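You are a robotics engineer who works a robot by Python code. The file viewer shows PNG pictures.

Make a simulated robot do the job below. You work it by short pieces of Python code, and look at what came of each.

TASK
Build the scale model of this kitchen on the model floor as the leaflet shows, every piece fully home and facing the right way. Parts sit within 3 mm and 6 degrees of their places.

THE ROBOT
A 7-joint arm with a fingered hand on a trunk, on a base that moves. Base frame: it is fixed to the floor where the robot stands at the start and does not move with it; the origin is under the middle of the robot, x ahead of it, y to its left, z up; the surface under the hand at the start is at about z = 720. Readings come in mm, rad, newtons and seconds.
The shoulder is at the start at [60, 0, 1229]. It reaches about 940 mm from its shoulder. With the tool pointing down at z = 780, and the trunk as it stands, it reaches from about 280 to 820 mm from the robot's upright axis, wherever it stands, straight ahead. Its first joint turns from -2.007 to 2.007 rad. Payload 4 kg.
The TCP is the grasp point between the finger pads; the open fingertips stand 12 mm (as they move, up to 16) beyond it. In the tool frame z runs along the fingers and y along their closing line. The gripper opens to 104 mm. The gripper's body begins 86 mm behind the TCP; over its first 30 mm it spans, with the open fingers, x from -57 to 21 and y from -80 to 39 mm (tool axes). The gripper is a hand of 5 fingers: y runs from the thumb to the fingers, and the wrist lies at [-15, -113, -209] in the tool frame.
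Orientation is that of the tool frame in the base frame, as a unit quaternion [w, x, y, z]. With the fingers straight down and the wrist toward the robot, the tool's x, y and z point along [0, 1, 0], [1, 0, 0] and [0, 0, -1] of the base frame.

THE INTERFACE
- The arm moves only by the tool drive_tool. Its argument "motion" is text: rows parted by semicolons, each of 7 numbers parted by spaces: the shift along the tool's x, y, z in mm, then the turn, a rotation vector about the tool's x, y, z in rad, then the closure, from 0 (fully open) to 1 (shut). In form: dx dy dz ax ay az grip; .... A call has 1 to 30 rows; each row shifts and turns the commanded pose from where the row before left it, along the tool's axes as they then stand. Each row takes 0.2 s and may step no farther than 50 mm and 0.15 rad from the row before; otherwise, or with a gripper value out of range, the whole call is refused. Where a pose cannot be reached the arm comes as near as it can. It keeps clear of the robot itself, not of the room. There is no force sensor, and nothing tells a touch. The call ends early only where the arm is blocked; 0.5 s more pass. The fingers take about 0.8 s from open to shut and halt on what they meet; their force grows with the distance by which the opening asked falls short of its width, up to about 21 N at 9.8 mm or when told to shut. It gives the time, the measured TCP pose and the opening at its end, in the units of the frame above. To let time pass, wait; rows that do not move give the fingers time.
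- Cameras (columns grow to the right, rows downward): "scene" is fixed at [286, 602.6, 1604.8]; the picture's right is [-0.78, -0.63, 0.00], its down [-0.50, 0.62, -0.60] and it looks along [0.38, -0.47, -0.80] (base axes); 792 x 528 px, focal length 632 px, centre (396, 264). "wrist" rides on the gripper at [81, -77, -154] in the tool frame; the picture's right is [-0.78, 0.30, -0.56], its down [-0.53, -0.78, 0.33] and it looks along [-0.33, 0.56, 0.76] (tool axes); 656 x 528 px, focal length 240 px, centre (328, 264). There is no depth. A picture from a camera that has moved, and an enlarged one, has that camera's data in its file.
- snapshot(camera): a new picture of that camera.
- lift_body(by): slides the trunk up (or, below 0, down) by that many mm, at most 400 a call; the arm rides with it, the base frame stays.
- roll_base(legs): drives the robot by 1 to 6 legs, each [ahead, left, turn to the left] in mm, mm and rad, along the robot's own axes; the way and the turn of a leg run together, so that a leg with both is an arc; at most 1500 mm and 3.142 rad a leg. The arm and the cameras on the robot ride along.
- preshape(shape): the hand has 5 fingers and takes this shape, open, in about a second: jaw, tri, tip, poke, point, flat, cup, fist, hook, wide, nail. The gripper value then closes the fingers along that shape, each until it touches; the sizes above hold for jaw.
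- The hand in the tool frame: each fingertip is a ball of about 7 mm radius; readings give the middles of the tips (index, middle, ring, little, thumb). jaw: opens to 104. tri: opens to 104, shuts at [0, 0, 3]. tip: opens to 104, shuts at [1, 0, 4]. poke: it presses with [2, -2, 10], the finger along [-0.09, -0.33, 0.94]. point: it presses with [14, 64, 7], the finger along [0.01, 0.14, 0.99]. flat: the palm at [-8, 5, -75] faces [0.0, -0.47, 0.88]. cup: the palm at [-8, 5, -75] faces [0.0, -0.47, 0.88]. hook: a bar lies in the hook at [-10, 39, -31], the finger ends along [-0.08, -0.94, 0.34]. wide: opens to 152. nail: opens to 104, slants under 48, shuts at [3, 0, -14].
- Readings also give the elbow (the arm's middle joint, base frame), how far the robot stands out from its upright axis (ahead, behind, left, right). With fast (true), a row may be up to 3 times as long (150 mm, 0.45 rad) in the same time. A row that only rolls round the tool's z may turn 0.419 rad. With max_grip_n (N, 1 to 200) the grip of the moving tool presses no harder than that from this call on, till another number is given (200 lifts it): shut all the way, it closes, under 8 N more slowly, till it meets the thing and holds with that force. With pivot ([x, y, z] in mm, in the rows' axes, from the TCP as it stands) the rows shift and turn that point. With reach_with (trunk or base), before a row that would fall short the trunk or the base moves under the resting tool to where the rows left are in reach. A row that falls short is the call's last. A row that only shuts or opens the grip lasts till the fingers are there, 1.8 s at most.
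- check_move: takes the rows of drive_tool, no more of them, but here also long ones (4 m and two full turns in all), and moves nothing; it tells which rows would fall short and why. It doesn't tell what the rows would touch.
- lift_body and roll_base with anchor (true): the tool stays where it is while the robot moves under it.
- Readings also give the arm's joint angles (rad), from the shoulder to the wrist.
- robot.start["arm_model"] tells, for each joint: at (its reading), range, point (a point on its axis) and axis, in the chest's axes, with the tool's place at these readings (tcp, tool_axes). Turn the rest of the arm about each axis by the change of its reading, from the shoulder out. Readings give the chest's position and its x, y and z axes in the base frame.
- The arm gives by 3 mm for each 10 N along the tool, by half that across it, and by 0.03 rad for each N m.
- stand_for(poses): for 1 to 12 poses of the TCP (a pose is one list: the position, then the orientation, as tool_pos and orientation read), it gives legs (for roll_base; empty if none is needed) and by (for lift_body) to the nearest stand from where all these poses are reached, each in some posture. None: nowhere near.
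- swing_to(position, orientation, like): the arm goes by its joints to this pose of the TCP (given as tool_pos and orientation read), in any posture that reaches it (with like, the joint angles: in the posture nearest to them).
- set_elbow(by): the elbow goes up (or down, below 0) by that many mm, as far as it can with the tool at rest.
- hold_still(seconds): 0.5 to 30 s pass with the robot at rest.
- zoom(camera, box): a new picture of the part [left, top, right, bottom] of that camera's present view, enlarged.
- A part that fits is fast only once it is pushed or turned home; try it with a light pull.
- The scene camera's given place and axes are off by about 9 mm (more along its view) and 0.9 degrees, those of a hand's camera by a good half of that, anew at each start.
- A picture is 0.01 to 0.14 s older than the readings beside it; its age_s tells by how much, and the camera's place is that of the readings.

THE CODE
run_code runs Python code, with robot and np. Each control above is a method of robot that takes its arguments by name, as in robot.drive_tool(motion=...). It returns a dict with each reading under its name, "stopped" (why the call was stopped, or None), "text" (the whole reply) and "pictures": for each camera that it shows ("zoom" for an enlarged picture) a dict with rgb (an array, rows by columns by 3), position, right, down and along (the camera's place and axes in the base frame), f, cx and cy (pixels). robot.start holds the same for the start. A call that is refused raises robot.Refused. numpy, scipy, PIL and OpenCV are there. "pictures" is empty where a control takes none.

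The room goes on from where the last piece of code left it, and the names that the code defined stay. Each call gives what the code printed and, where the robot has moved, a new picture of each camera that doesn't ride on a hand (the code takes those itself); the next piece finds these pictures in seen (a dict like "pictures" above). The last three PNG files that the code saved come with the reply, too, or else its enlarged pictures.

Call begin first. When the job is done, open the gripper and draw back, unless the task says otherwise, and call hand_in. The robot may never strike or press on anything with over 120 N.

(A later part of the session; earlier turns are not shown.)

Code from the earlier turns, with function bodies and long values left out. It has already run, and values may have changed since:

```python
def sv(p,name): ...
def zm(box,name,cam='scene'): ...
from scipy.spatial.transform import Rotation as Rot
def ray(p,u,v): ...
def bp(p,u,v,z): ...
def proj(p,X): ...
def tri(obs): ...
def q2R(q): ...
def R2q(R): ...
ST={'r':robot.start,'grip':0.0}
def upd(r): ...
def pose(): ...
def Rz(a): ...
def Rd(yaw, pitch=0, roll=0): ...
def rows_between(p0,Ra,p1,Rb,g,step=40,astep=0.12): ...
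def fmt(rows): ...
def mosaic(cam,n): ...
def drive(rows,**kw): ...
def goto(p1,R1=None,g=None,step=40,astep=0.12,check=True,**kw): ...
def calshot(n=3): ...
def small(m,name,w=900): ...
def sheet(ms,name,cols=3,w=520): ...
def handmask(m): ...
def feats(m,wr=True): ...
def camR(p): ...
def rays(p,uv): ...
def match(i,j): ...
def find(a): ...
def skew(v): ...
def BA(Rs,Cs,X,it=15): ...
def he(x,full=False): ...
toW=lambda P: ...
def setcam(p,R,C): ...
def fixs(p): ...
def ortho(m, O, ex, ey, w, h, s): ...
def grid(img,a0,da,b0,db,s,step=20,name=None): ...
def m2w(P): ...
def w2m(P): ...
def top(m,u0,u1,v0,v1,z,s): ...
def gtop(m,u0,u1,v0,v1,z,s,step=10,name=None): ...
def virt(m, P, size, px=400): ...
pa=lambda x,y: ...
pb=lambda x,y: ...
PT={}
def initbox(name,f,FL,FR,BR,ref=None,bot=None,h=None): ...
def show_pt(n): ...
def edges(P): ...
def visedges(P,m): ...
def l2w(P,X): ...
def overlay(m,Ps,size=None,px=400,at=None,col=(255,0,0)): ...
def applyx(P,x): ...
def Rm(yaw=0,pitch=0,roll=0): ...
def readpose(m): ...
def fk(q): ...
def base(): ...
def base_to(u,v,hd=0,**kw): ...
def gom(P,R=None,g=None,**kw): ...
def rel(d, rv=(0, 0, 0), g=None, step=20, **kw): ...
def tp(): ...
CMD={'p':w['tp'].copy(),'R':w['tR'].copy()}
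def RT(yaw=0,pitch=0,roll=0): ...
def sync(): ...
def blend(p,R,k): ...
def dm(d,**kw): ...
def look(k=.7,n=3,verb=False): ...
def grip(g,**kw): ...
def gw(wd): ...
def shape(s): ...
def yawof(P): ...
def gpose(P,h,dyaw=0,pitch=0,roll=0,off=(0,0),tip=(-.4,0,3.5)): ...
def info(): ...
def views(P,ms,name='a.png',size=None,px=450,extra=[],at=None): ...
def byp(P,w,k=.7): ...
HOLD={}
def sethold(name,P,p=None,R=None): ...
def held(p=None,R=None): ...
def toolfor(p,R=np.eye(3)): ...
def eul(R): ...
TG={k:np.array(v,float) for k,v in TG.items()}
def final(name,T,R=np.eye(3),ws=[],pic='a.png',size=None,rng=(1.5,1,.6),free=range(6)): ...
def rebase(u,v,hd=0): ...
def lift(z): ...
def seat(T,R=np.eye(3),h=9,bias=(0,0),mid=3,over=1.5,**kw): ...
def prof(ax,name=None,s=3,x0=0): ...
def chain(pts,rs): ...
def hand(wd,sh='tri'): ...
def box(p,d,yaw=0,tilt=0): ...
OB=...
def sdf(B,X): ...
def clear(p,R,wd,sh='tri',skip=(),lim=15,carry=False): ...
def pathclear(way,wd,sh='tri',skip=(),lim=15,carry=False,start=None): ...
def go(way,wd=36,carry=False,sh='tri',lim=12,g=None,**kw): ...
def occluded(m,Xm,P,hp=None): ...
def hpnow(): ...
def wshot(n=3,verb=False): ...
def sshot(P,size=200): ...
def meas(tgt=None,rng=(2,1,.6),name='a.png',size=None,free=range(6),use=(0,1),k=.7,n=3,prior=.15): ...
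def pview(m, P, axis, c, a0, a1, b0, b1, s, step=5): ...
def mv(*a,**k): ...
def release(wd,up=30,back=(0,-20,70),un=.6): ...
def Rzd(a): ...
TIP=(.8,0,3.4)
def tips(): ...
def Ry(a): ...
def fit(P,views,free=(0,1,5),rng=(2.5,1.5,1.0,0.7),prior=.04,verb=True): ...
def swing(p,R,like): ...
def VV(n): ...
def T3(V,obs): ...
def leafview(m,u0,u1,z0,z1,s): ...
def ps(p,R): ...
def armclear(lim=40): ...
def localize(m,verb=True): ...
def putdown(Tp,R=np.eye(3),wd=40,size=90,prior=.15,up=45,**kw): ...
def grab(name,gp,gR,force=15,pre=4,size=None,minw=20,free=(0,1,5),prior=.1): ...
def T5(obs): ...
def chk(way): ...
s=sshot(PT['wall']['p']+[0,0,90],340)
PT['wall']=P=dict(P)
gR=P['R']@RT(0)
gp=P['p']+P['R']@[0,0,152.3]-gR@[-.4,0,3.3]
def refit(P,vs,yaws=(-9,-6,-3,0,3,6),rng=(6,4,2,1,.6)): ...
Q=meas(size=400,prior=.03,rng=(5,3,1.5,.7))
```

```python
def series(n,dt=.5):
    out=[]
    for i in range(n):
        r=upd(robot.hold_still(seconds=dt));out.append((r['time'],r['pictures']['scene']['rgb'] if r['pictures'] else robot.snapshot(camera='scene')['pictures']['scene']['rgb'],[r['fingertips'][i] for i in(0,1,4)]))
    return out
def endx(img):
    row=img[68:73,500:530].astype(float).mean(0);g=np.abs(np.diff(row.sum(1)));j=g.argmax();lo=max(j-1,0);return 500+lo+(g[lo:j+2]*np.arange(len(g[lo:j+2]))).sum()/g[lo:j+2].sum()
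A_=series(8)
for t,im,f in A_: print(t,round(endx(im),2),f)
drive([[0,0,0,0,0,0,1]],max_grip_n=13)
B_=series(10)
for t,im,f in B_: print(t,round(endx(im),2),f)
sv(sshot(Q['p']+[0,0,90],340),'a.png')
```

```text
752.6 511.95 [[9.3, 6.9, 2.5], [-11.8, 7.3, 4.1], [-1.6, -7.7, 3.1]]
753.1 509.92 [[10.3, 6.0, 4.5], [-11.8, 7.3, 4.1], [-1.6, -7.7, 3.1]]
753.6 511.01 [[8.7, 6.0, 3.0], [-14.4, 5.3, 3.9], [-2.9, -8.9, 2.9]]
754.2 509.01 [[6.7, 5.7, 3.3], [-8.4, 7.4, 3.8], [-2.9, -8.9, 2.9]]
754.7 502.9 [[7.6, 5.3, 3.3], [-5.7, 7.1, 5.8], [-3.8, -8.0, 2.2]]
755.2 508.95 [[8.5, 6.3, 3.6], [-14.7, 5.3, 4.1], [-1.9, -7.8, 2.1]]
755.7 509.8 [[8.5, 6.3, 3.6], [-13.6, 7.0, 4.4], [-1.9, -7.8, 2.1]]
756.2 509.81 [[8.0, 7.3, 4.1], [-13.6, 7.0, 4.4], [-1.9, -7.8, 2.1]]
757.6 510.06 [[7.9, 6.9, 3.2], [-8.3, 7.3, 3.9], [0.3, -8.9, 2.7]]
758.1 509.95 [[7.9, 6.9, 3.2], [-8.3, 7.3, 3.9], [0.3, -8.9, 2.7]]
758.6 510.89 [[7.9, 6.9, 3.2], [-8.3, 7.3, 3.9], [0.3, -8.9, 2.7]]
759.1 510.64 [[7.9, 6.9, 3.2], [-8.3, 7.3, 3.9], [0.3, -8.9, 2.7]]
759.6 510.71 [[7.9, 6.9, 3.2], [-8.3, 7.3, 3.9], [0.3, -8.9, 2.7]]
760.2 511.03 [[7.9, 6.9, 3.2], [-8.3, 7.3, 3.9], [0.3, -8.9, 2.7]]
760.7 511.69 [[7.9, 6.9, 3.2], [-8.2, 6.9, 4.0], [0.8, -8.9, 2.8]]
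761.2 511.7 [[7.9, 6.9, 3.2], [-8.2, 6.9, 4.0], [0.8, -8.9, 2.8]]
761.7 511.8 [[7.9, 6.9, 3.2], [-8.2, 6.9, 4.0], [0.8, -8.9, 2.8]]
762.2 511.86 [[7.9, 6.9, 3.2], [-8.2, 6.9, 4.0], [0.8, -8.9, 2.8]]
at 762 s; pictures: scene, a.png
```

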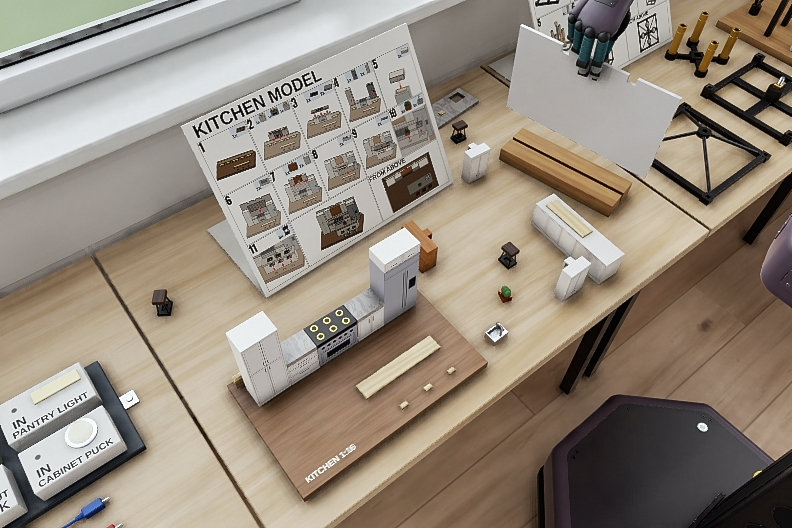

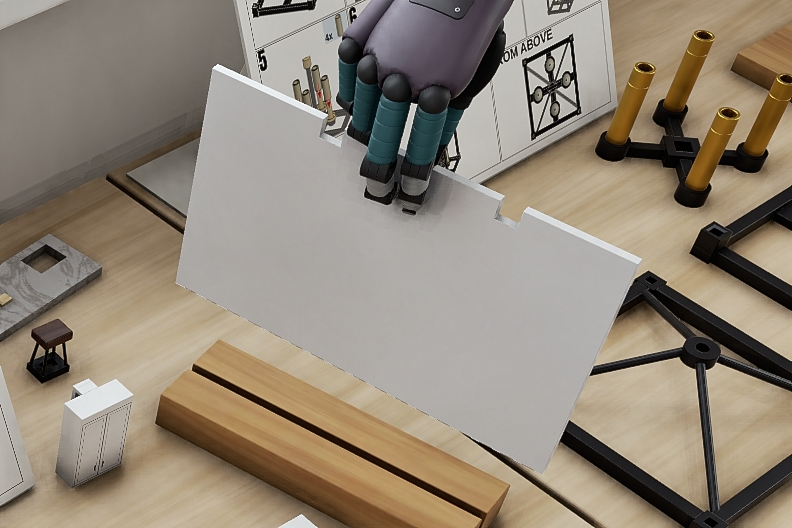

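```python
def wmeas(tgt=None,wide=False,name='a.png',k=.7,size=380,prior=.03):
    w=look(k);Q=held(w['tp'],w['tR']);s=sshot(Q['p']+[0,0,87],330)
    Q=refit(Q,[s,w],(-3,0,3,6)) if wide else fit(Q,[s,w],free=range(6),rng=(3,2,1,.6),prior=prior)
    sethold('wall',Q,w['tp'],w['tR']);ST['w'],ST['s'],ST['Q']=w,s,Q
    print('  t',ST['r']['time'],'part',Q['p'],'rot',eul(Q['R']),'in hand',HOLD['p'],eul(RT(0)@HOLD['R']))
    if tgt is not None: print('   corners err',[(Q['p']+Q['R']@[x,0,0]-tgt-[x,0,0]).round(2).tolist() for x in(-145,145)],'top',(Q['p']+Q['R']@[0,0,174]-tgt-[0,0,174]).round(2))
    if name: views(Q,[s,w],name,size,560)
    return Q
Q=wmeas(wide=True,name=None);upd(robot.hold_still(seconds=4));Q=wmeas();tips()
```

```text
score 81.0
  t 762.2 part [567.71 115.34 809.13] rot [ -1.47  -2.77 101.41] in hand [ -3.31  -4.36 155.28] [-1.44 -0.78 -1.33]
  n 100 med 0.12 inl 0.74 dx [ 0.03  0.82 -0.09  0.68 -0.21 -1.13]
  t 766.2 part [568.13 117.32 809.14] rot [ -1.21  -3.48 100.29] in hand [ -4.96  -5.14 155.34] [-1.79 -1.37 -2.47]
  tips in part [[-9.6, 6.8, 152.7], [6.4, 7.5, 151.5], [-1.0, -9.0, 152.7]]
at 766 s; pictures: scene, a.png
```

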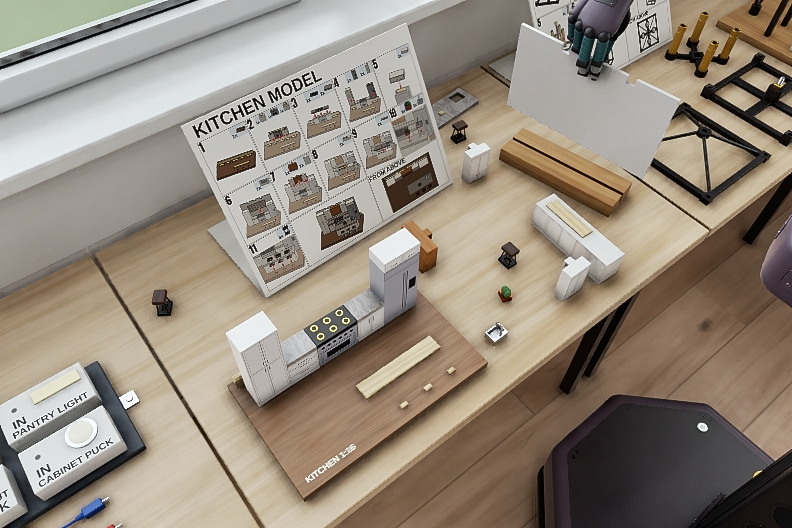

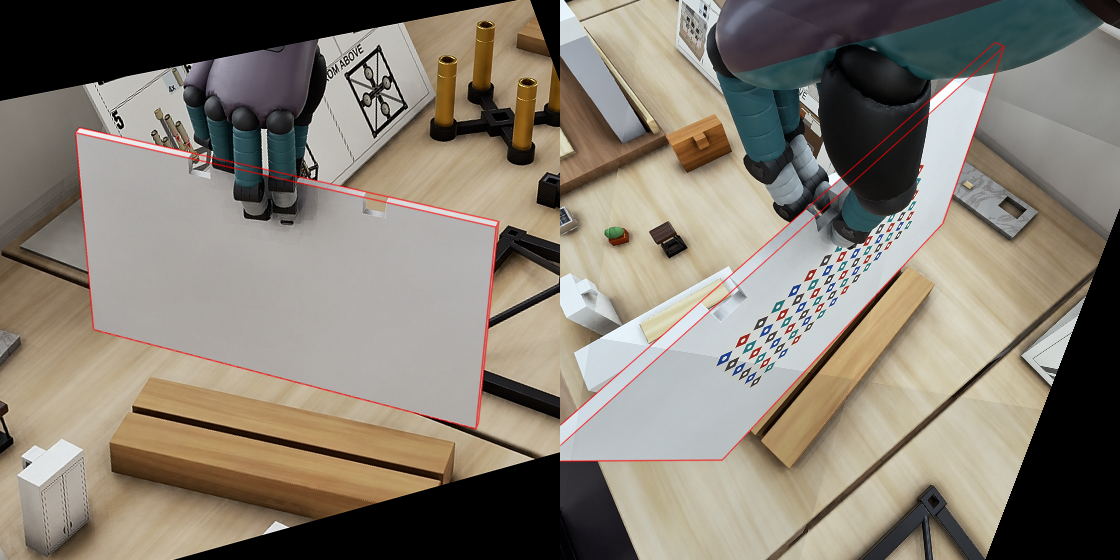

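```python
del OB['istud']
way=[toolfor([500,90,812],Rzd(85)),toolfor([420,80,812],Rzd(50)),toolfor([350,125,812],Rzd(10)),toolfor([300,140,812]),toolfor([0,135,812])]
pathclear(way,6,carry=True,lim=30)
for p_,R_ in way[:4]: mv(p_,R_,step=12,astep=.05)
Q=wmeas(wide=True,name=None);info()
mv(*toolfor([0,135,812]),step=15,astep=.05);info();armclear()
Q=wmeas(wide=True)
```

```text
leg 1 [(28.6, 'wc1', 'HELD')]
  score 89.18
  t 776.7 part [302.81 136.82 810.55] rot [-1.32 -1.24  0.28] in hand [ -7.81  -8.12 155.22] [-3.12 -2.44 -1.86]
tp [297.35 139.2  965.8 ] q [0.222, 0.972, 0.759, 1.824, 1.119, -0.66, -1.255] elbow [ 536.29  -95.95 1425.1 ] chest z 1227.7 w 1.5
tp [ -2.18 137.37 970.2 ] q [-0.438, 1.278, 0.843, 1.115, 1.407, -0.991, -1.447] elbow [ 328.95  -77.36 1326.2 ] chest z 1227.3 w 1.4
  forearm []
  score 87.36
  t 781.2 part [ -3.34 137.77 813.08] rot [ 0.19  0.93 -0.12] in hand [ -5.68  -7.87 155.79] [-3.11 -1.7  -2.2 ]
at 781 s; pictures: scene, a.png
```

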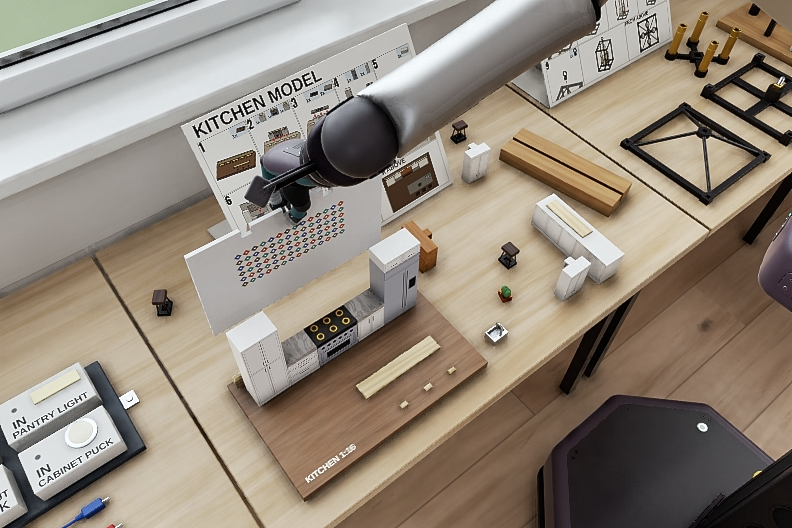

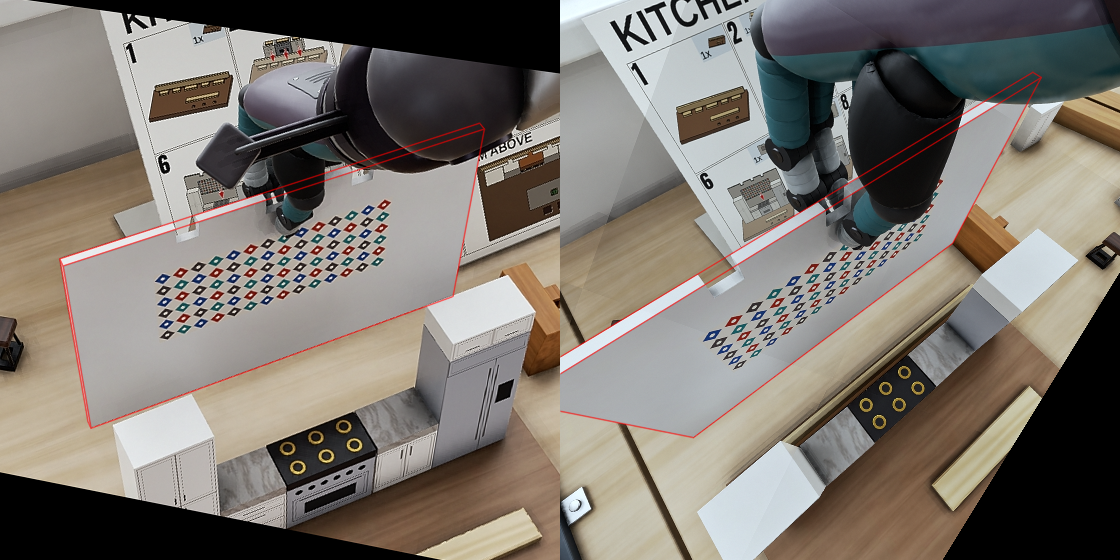

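```python
def Rx(a): return Rot.from_rotvec([np.radians(a),0,0]).as_matrix()
T=np.array([.25,84.25,728.]);TG['wall']=T;Rw_=Rx(-1.0)
mv(*toolfor([.25,105,774],Rw_),step=10);Q=wmeas(T,name=None)
mv(*toolfor([.25,92,772],Rw_),step=4);Q=wmeas(T,name=None)
mv(*toolfor([.25,86,770],Rw_),step=2);Q=wmeas(T)
```

```text
n 73 med 0.02 inl 0.92 dx [ 0.01 -0.15  0.16 -0.21  0.06  0.57]
  t 782.7 part [ -0.31 104.83 774.86] rot [-1.07  0.15  0.38] in hand [ -5.59  -8.33 155.6 ] [-3.32 -1.63 -1.63]
   corners err [[-0.56, 19.63, 47.24], [-0.57, 21.54, 46.48]] top [-0.13 23.83 46.83]
  n 55 med 0.08 inl 0.85 dx [-0.07 -0.16 -0.06 -0.18  0.08  0.01]
  t 784.0 part [ -1.34  90.73 770.91] rot [-1.27  0.11 -0.06] in hand [ -5.39  -8.76 155.64] [-3.5  -1.55 -1.63]
   corners err [[-1.59, 6.64, 43.2], [-1.59, 6.32, 42.62]] top [-1.24 10.34 42.87]
  n 44 med 0.08 inl 0.77 dx [ 0.28 -0.09  0.09 -0.02 -0.26 -0.01]
  t 784.9 part [  1.86  85.52 770.17] rot [-1.02 -0.42 -0.06] in hand [ -6.06  -8.89 155.53] [-3.52 -1.81 -1.63]
   corners err [[1.62, 1.43, 41.11], [1.61, 1.12, 43.23]] top [ 0.34  4.37 42.14]
at 785 s; pictures: scene, a.png
```

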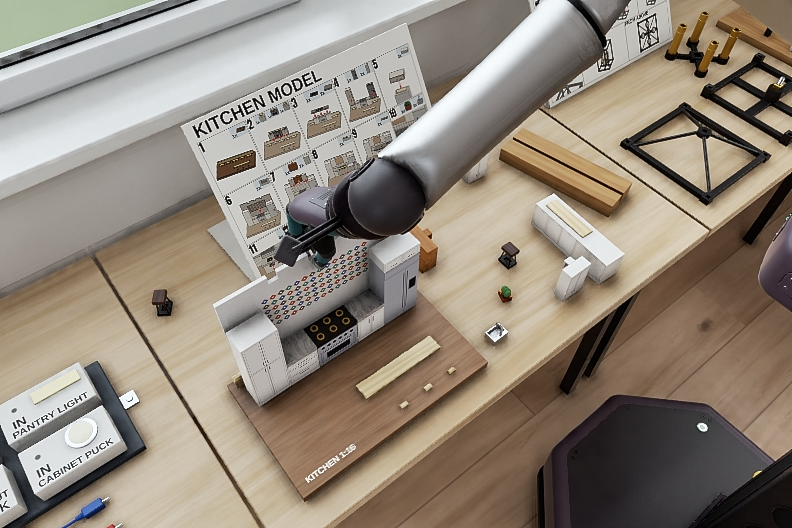

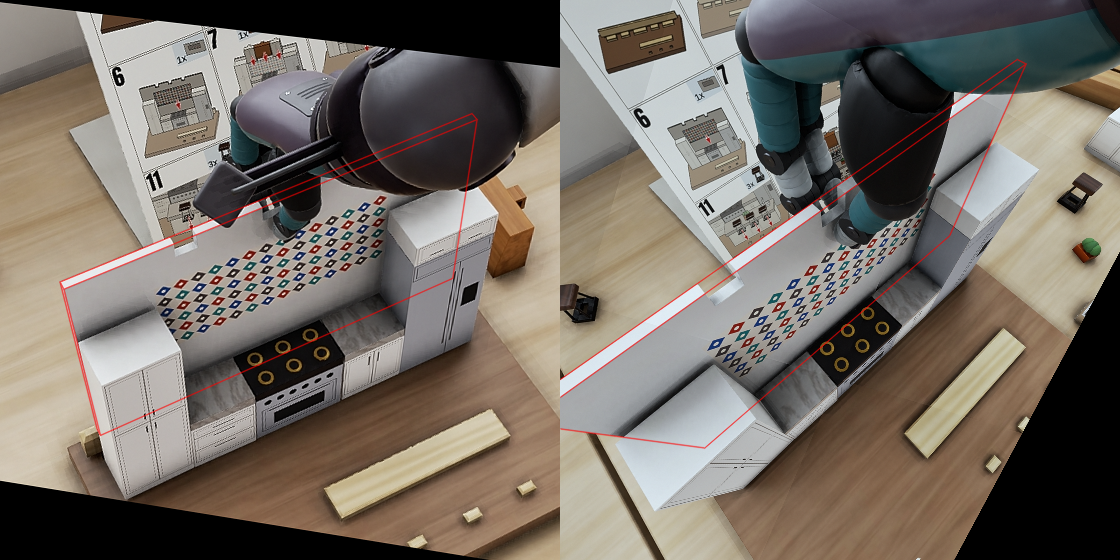

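```python
Rw_=Rx(-.7)
mv(*toolfor([.25,84.4,766],Rw_),step=2);mv(*toolfor([.25,84.3,754],Rw_),step=2);c=CMD['p'].copy();Q=wmeas(T,name=None,k=.5,prior=.08);print('   lag',ST['w']['tp']-c)
if Q['p'][2]<756.5:
    mv(*toolfor([.25,84.3,742],Rx(-.5)),step=2);c=CMD['p'].copy();Q=wmeas(T,k=.5,prior=.08);print('   lag',ST['w']['tp']-c)
s=sshot([-145,84,760],100);sv({'rgb':overlay(s,[Q],80,600,at=[-145,84,760])},'b.png')
```

```text
n 43 med 0.09 inl 0.86 dx [-0.26  0.16  0.03  0.21  0.24  0.01]
  t 787.7 part [  0.97  84.42 754.5 ] rot [-0.51  0.08 -0.02] in hand [ -5.44  -8.39 155.55] [-3.3  -1.57 -1.63]
   corners err [[0.72, 0.23, 26.7], [0.72, 0.11, 26.3]] top [ 0.97  1.72 26.49]
   lag [ 0.91 -0.29  0.47]
  n 41 med 0.08 inl 0.68 dx [-0.03 -1.84 -0.96 -1.49 -0.29  0.34]
  t 789.4 part [  1.26  80.14 741.39] rot [-2.03 -0.21  0.28] in hand [ -5.77 -12.54 156.25] [-4.8  -1.83 -1.3 ]
   corners err [[1.01, -4.83, 12.88], [1.01, -3.4, 13.9]] top [ 0.37  2.04 13.28]
   lag [0.82 0.05 0.3 ]
at 789 s; pictures: scene, a.png, b.png
```

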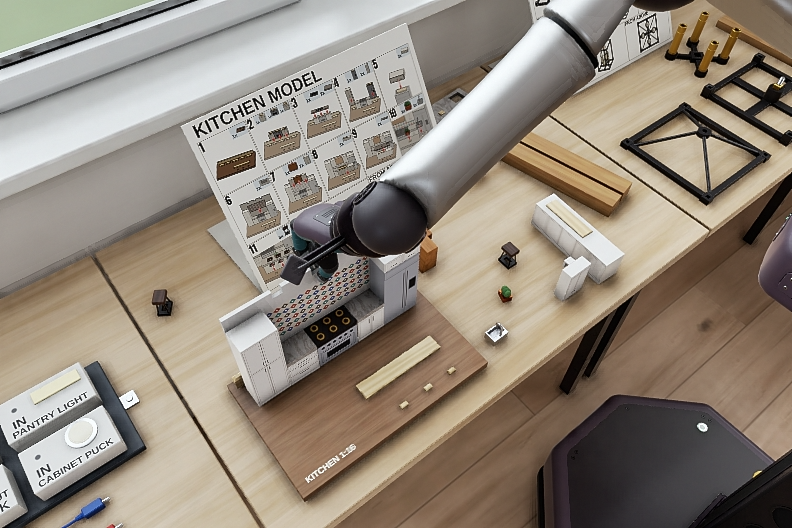

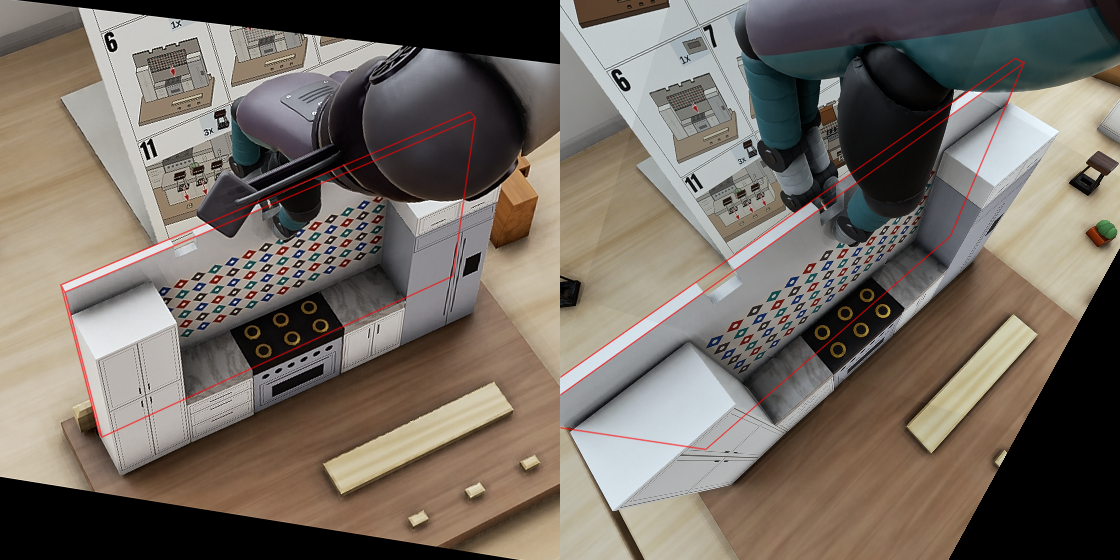

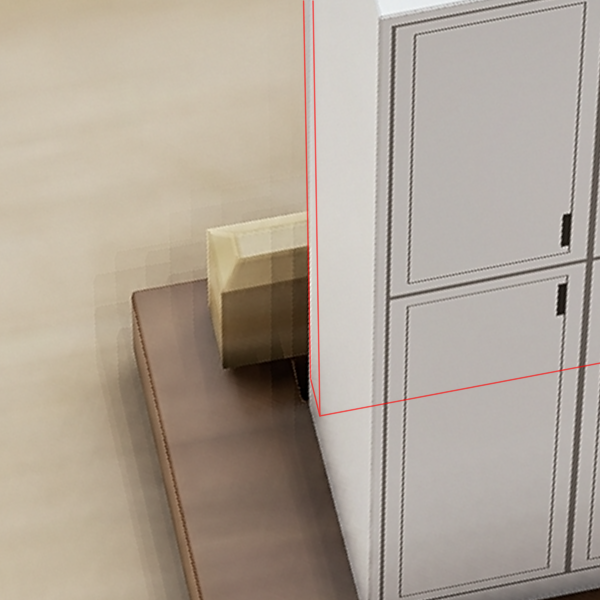

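```python
HOLD['p']=np.array([-5.44,-8.39,155.55]);HOLD['R']=RT(0).T@Rot.from_rotvec(np.radians([-3.3,-1.57,-1.63])).as_matrix()
def wmeas2(name=None,k=.5):
    w=look(k);Q=held(w['tp'],w['tR']);s=sshot(Q['p']+[0,0,87],330);s2=sshot([-145,84,Q['p'][2]+90],200)
    Q=fit(Q,[s,s2,w],free=(0,2,4),rng=(2,1,.6),prior=.08);sethold('wall',Q,w['tp'],w['tR']);ST['w'],ST['s'],ST['Q']=w,s,Q
    print('  t',ST['r']['time'],'err',Q['p']-T,'rot',eul(Q['R']),'tool',w['tp'],'lag',w['tp']-CMD['p'])
    if name:
        s3=sshot([-145,84,760],100);W_=dict(p=np.zeros(3),R=np.eye(3))
        sheet([pview(s3,W_,1,87.3,-160,-135,730,780,12),pview(s2,W_,1,87.3,-160,-135,870,920,12)],name,2,300)
    return Q
dm([-1.0,0,0]);Q=wmeas2('a.png')
```

```text
n 68 med 0.09 inl 0.71 dx [ 0.61 -0.49 -0.74]
  t 790.0 err [ 1.6   0.34 13.57] rot [-0.5  -0.65 -0.05] tool [ -0.91  85.27 897.93] lag [ 0.36  0.14 -0.05]
at 790 s; pictures: scene, a.png
```

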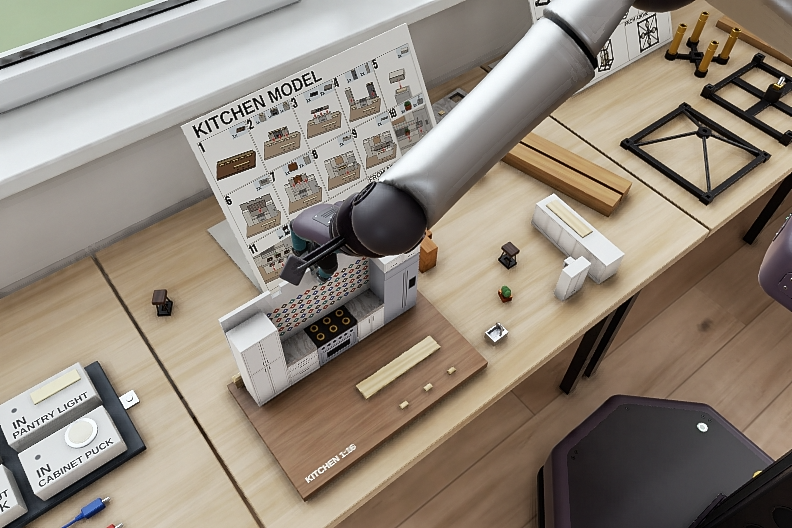

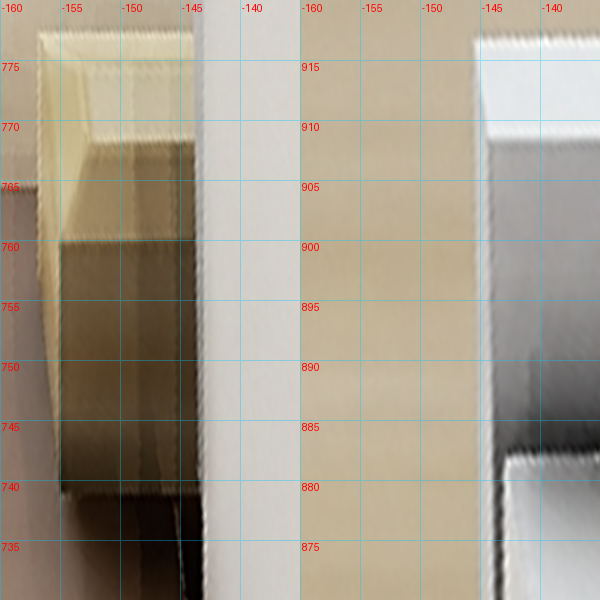

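```python
for i in range(4):
    mv(*toolfor([.2,84.3,741.5],Rx(-.5)),step=2);Q=wmeas2('a.png')
    if abs(Q['p'][0]-.25)<.35 and abs(eul(Q['R'])[1])<.3: break
```

```text
n 67 med 0.15 inl 0.78 dx [ 0.8  -0.1   0.24]
  t 790.5 err [ 0.72 -0.29 12.75] rot [-0.59  0.09 -0.1 ] tool [ -0.88  84.88 897.22] lag [-0.04 -0.05 -0.33]
  n 69 med 0.07 inl 0.83 dx [-0.81 -0.04 -0.16]
  t 790.9 err [-1.62 -0.36 13.81] rot [-0.68  0.07 -0.06] tool [ -2.28  85.06 898.31] lag [-0.19  0.04  0.17]
  n 69 med 0.07 inl 0.93 dx [ 0.18  0.28 -0.22]
  t 791.6 err [-0.2   0.06 14.29] rot [-0.67 -0.16 -0.05] tool [ -1.38  85.45 898.52] lag [-0.25  0.24  0.26]
at 792 s; pictures: scene, a.png
```

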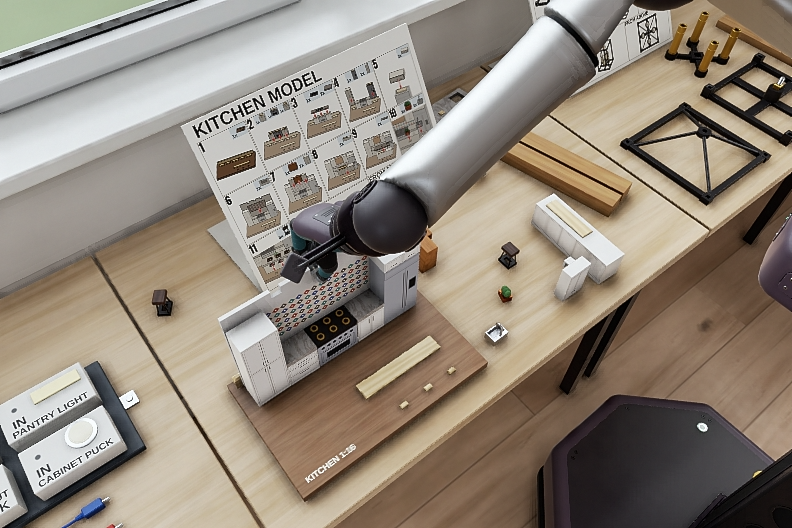

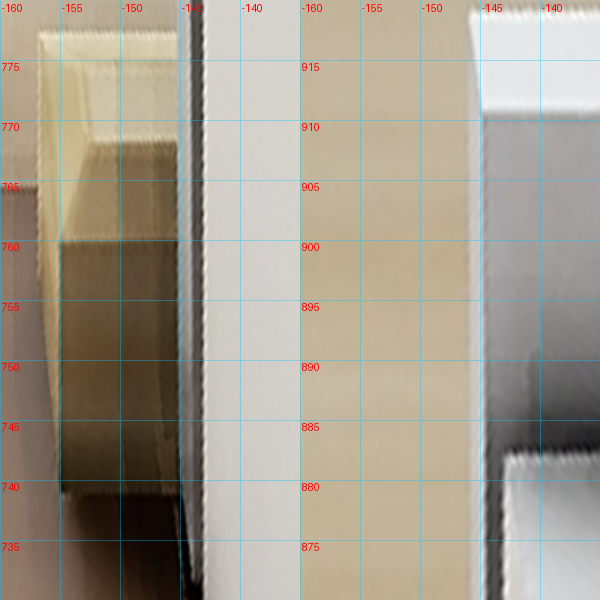

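```python
dm([.15,0,-7.5],step=1.5);Q=wmeas2('a.png',k=0)
```

```text
n 69 med 0.20 inl 0.64 dx [ 0.61  0.97 -0.72]
  t 793.1 err [ 1.22 -0.32  8.89] rot [-0.64 -0.88 -0.06] tool [ -1.69  85.01 892.14] lag [-0.7  -0.2   1.37]
at 793 s; pictures: scene, a.png
```

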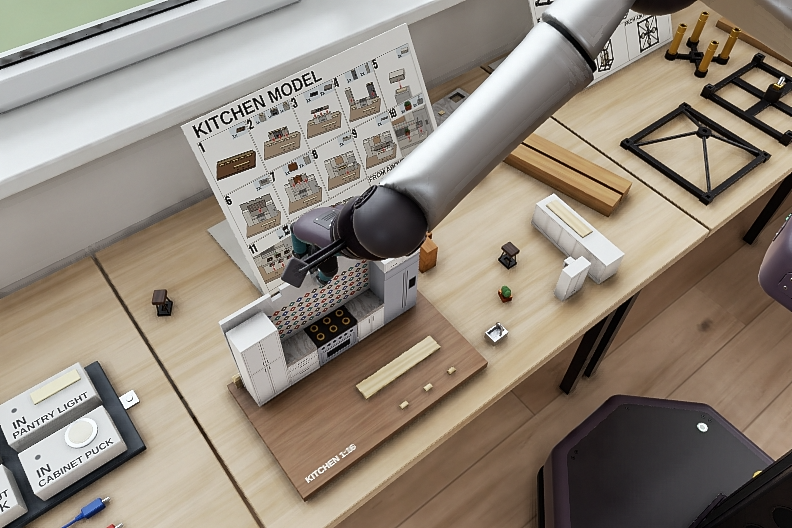

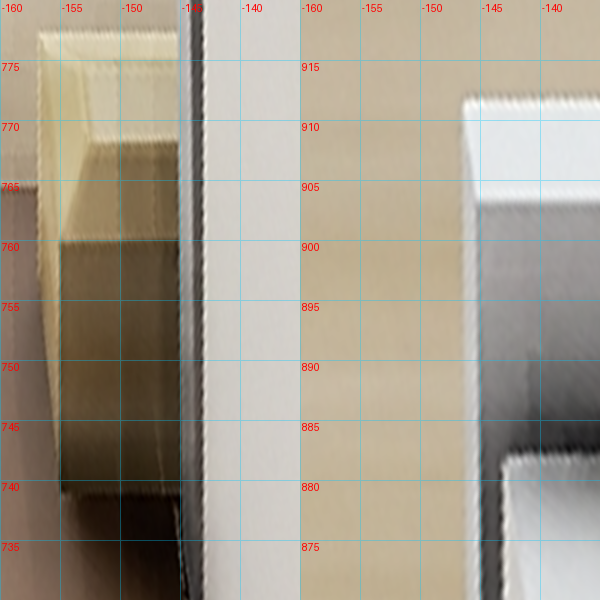

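```python
dm([-.5,0,-3],step=1.5);Q=wmeas2('a.png',k=0)
W_=dict(p=np.zeros(3),R=np.eye(3))
sheet([pview(ST['w'],W_,1,82.5,-150,150,870,925,5,10),pview(ST['s'],W_,1,82.5,-150,150,870,925,5,10)],'b.png',1,1500)
```

```text
n 65 med 0.07 inl 0.82 dx [ 0.46 -1.13  0.64]
  t 794.0 err [ 1.04 -1.23  4.1 ] rot [-0.65 -0.25 -0.02] tool [ -1.38  84.11 888.49] lag [ 0.1  -1.1   0.73]
at 794 s; pictures: scene, a.png, b.png
```

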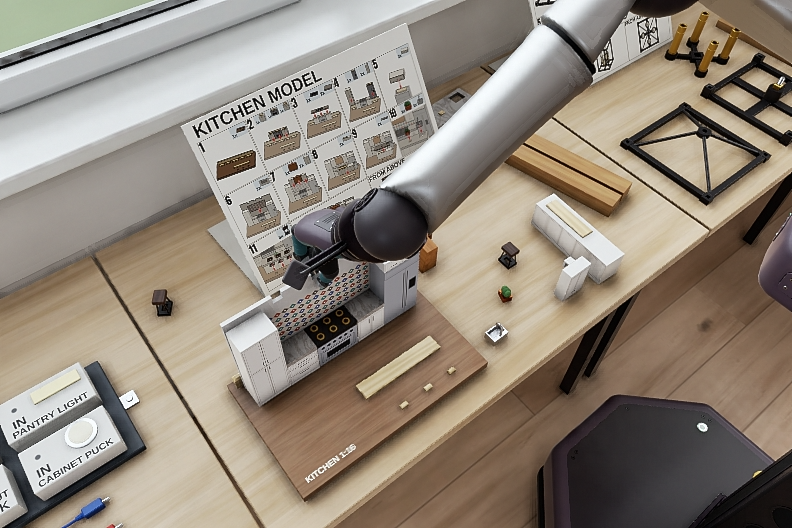

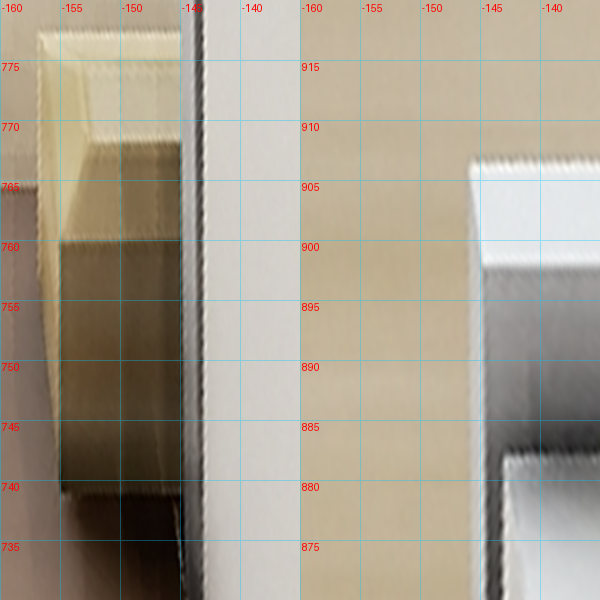

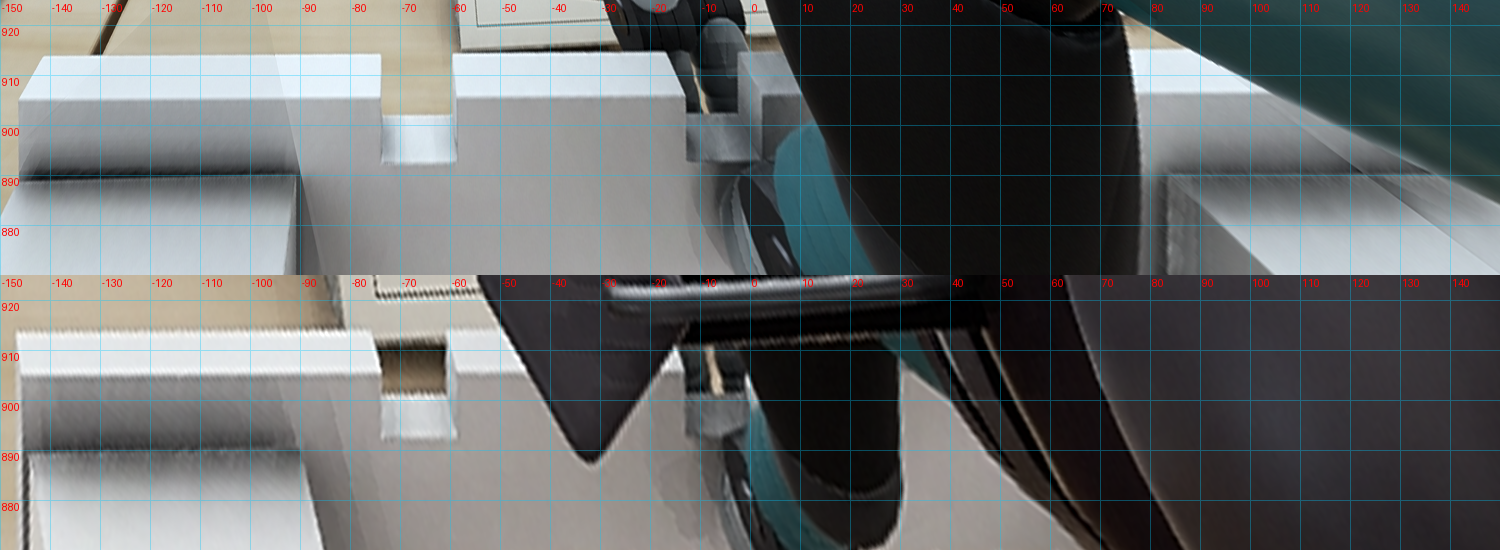

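```python
dm([0,-.3,-5],step=1.5);Q=wmeas2(k=0)
dm([0,0,-2],step=1);Q=wmeas2(k=0)
sheet([pview(ST['w'],W_,1,82,-150,150,870,925,5,10),pview(ST['s'],W_,1,82,-150,150,870,925,5,10)],'b.png',1,1500)
```

```text
n 61 med 0.10 inl 0.95 dx [-0.4   0.35  0.35]
  t 795.2 err [ 0.38 -1.34  0.83] rot [-0.61  0.12 -0.05] tool [ -1.05  83.88 884.87] lag [ 0.44 -1.03  2.1 ]
  n 60 med 0.10 inl 0.97 dx [ 0.3   0.44 -0.03]
  t 795.9 err [ 0.5  -0.77  0.83] rot [-0.59  0.11 -0.07] tool [ -1.22  84.42 884.43] lag [ 0.27 -0.5   3.67]
at 796 s; pictures: scene, b.png
```

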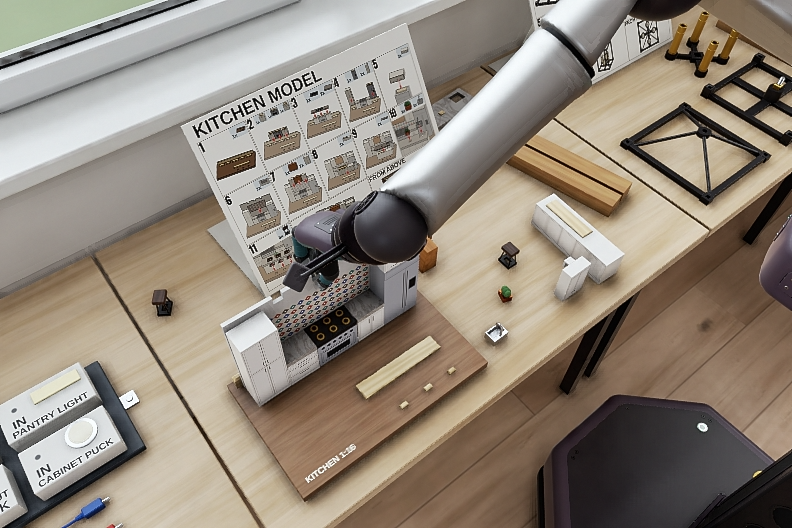

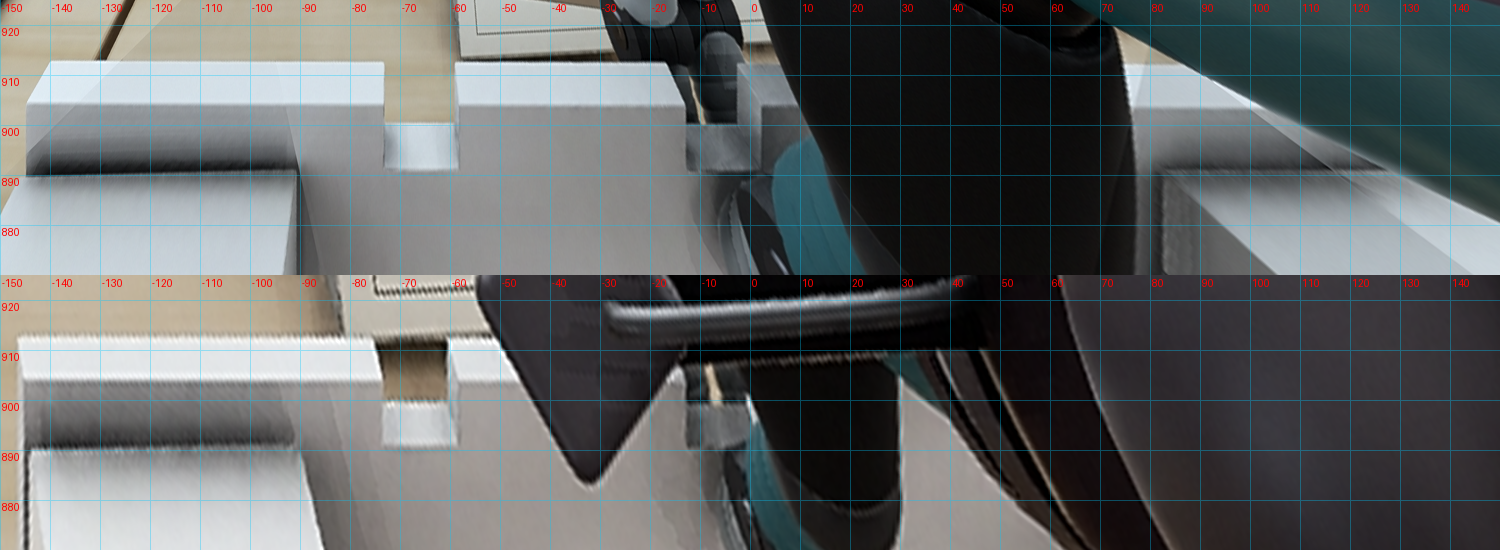

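```python
dm([0,.5,2.8],step=1.5);drive([[0,0,0,0,0,0,gw(x)] for x in(6,10,16,22,28)]);PT['wall']=dict(Q);HOLD.clear();dm([0,0,45],step=8);dm([0,-30,30])
mv([170,-70,1000],RT(0));w1=look(n=4);mv([260,-20,1010],RT(35));w2=look(n=4);s=sshot([0,70,820],330)
P=dict(PT['wall']);P['p']=np.array([.4,84.25,729.2]);P['R']=Rx(-.3)
PT['wall']=P=fit(P,[s,w1,w2],free=range(6),rng=(1.5,1,.6),prior=.06);print(P['p'],eul(P['R']),'top',P['p']+P['R']@[0,0,174.3])
for n in('pantry','drawers','range','doors','fridge','fcab','top1','cook','top2'):
    Q=fit(PT[n],[s,w1,w2],free=(0,1,2,5),rng=(1.2,.7),prior=.1,verb=False);print(n,Q['p']-PT[n]['p'],Q['p']-TG[n],round(yawof(Q),2))
sv(s,'a.png');sheet([gtop([s,w1,w2],-150,150,70,100,903.5,5,5)],'b.png',1,1500)
```

```text
n 107 med 0.10 inl 0.84 dx [ 0.24 -1.76  0.97 -0.31 -0.05 -0.17]
[  0.72  82.02 730.17] [-0.61 -0.05 -0.17] top [  0.56  83.88 904.46]
pantry [ 0.01 -0.11  0.08] [ 0.14 -0.27 -0.06] 0.91
drawers [-0.47  0.34 -0.4 ] [-0.16 -0.14 -0.35] -0.85
range [-0.24  0.66 -0.74] [-0.42  0.15 -0.79] -0.53
doors [-0.04 -0.02  0.03] [ 0.22  0.03 -0.16] -0.05
fridge [-0.04  0.06  0.02] [-0.29  0.17 -0.11] 0.0
fcab [ 0.01 -0.01 -0.08] [ 0.22 -0.    0.  ] -0.09
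top1 [ 0.29  0.08 -0.19] [-0.23  0.17  0.58] -0.63
cook [-0.83  0.04 -0.08] [-0.72  0.14  0.44] -0.06
top2 [-0.2   0.12 -0.24] [-0.39 -0.09 -0.21] 0.42
at 805 s; pictures: scene, a.png, b.png
```

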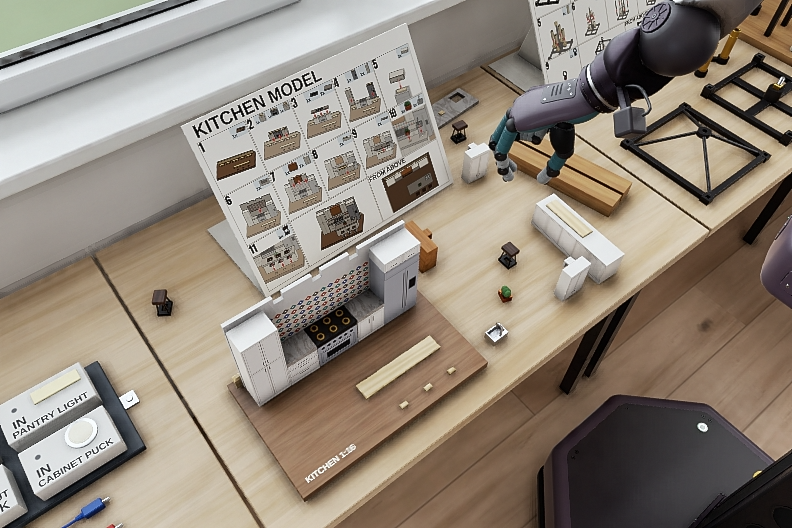

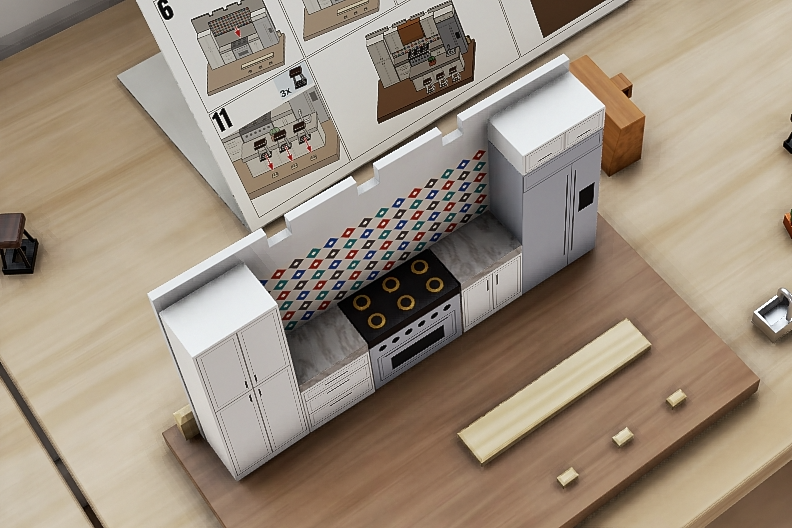

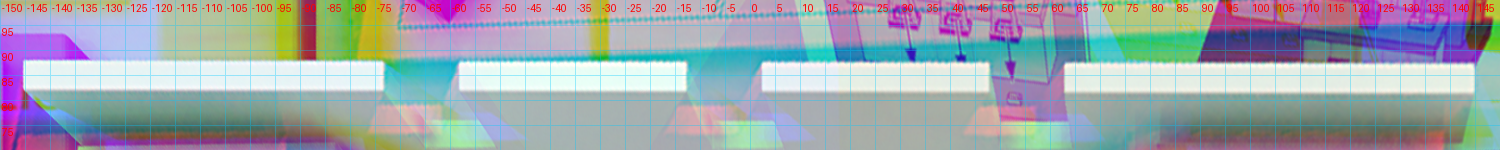

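```python
PT['wall']=dict(p=np.array([-.2,84.3,729.2]),R=Rzd(-.12)@Rx(-.1),d=np.array([290.2,6,161.1]),name='wall',x=[(((a+b)/2,0,161.1),(b-a,6,13.2)) for a,b in((-145.1,-73.1),(-58,-12.4),(2.6,48.2),(63.2,145.1))])
mv([400,-40,1000],RT(0));rebase(230,-450);shape('tip')
gp,gR=gpose(PT['wc1'],59.7,off=(0,5.3),tip=TIP);print(clear(gp,gR,46,'tip',lim=25))
go([(gp+[0,0,150],gR),(gp+[0,0,50],gR)],46,sh='tip',g=gw(46),lim=20);w=look(verb=True);info()
PT['wc1']=fit(PT['wc1'],[w,sshot(gp,150)]);gp,gR=gpose(PT['wc1'],59.7,off=(0,5.3),tip=TIP)
grab('wc1',gp,gR,force=10,minw=20)
dm([0,0,10],step=4);dm([0,0,30],step=10);Q=meas(name='b.png',prior=.05);tips()
```

```text
base [ 227.  -446.1    0.4]
[(7.2, 'wc1', 'index')]
  loc n 368 inl 287 corr [-0.74 -0.53 -0.65  0.    0.1  -0.  ]
tp [372.56 -73.45 831.6 ] q [1.318, 1.272, 0.564, 2.199, -0.119, -0.543, -1.089] elbow [ 548.86 -304.48 1330.5 ] chest z 1228.1 w 45.9
  n 147 med 0.09 inl 0.98 dx [0.08 0.08 0.04]
  n 68 med 0.10 inl 0.96 dx [ 0.13 -0.  ]
  off [-1.26 -0.64  4.83]
  width 28.4 [[0.7, 19.9, 3.6], [-8.5, -3.7, -56.4], [-0.2, -20.5, 2.7]]
  n 63 med 0.11 inl 0.73 dx [0.2  1.35 1.09]
  tips in part [[-0.0, 23.9, 59.5], [0.1, -16.5, 60.4]]
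  n 135 med 0.07 inl 0.93 dx [-0.17 -0.57  0.08 -1.07  0.09 -0.46]
  part [369.4  -79.77 759.53] rot [-1.06  0.03  0.42] 
  tips in part [[-0.1, 24.0, 59.8], [0.3, -16.4, 60.0]]
at 821 s; pictures: scene, a.png, b.png
```

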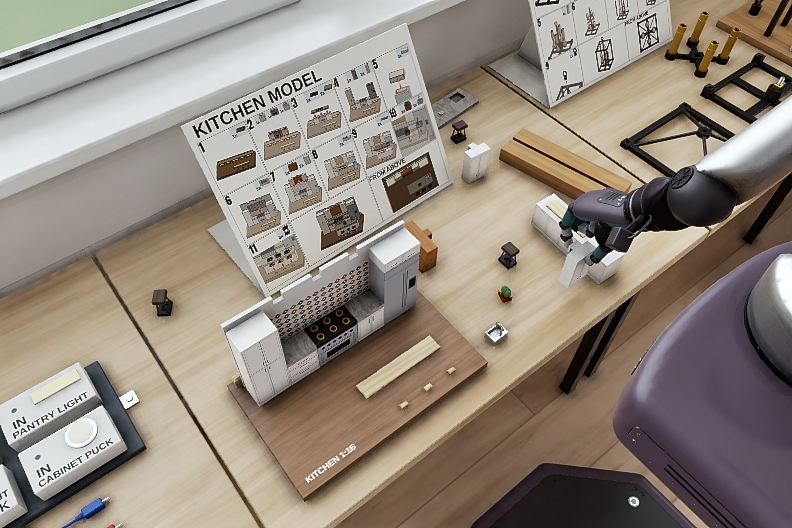

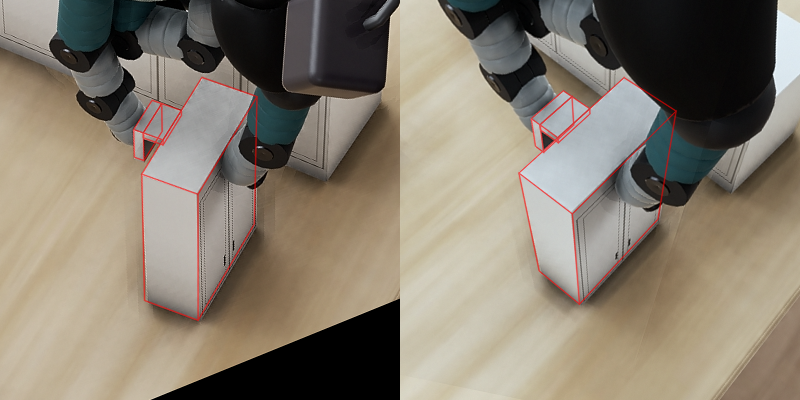

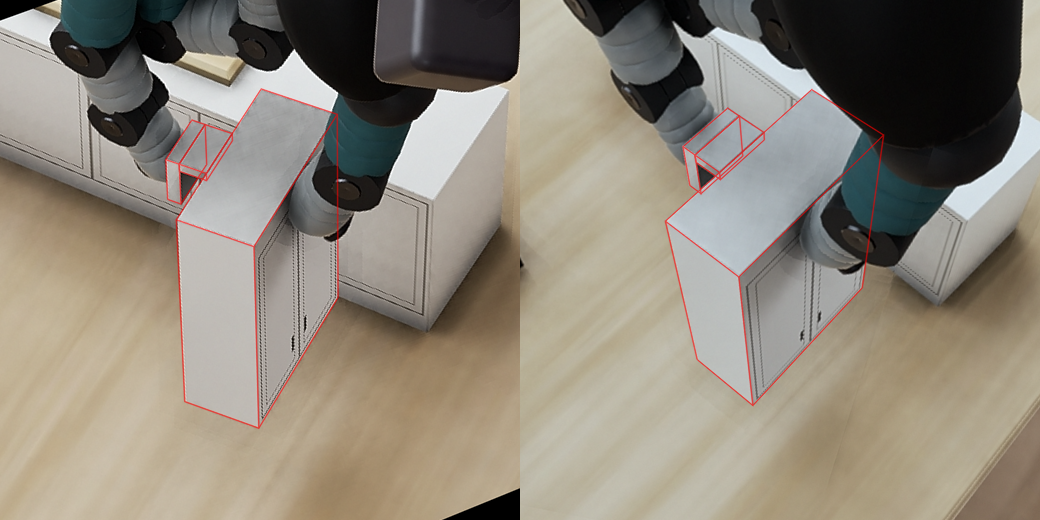

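```python
T=np.array([-65.7,71.4,826.1]);TG['wc1']=T
go([toolfor([300,-60,830]),toolfor([0,-10,862]),toolfor(T+[5,-30,36])],30,carry=True,sh='tip',step=25,lim=20);info();armclear();Q=meas(T,name=None,prior=.06)
go([toolfor(T+[2,-2,34])],30,carry=True,sh='tip',step=10,lim=10);Q=meas(T,prior=.08,size=130)
```

```text
leg 2 [(6.3, 'pantry', 'HELD'), (16.0, 'wall', 'index')]
tp [-58.63  45.65 927.3 ] q [0.096, 1.316, 1.072, 1.838, 0.998, -1.203, -1.157] elbow [ 256.81  -48.98 1316.2 ] chest z 1227.3 w 28.0
  forearm []
  n 105 med 0.07 inl 0.97 dx [-0.53  0.02  0.08  0.54  0.23 -0.86]
  part [-59.93  41.66 864.79] rot [ 0.13  0.47 -1.1 ] err [  5.77 -29.74  38.69]
  leg 0 [(2.2, 'wall', 'HELD'), (3.5, 'pantry', 'HELD')]
  n 99 med 0.07 inl 0.94 dx [-0.08 -0.07  0.13  0.06  0.17  0.27]
  part [-64.52  69.5  860.24] rot [0.29 0.23 0.47] err [ 1.18 -1.9  34.14]
at 828 s; pictures: scene, a.png
```

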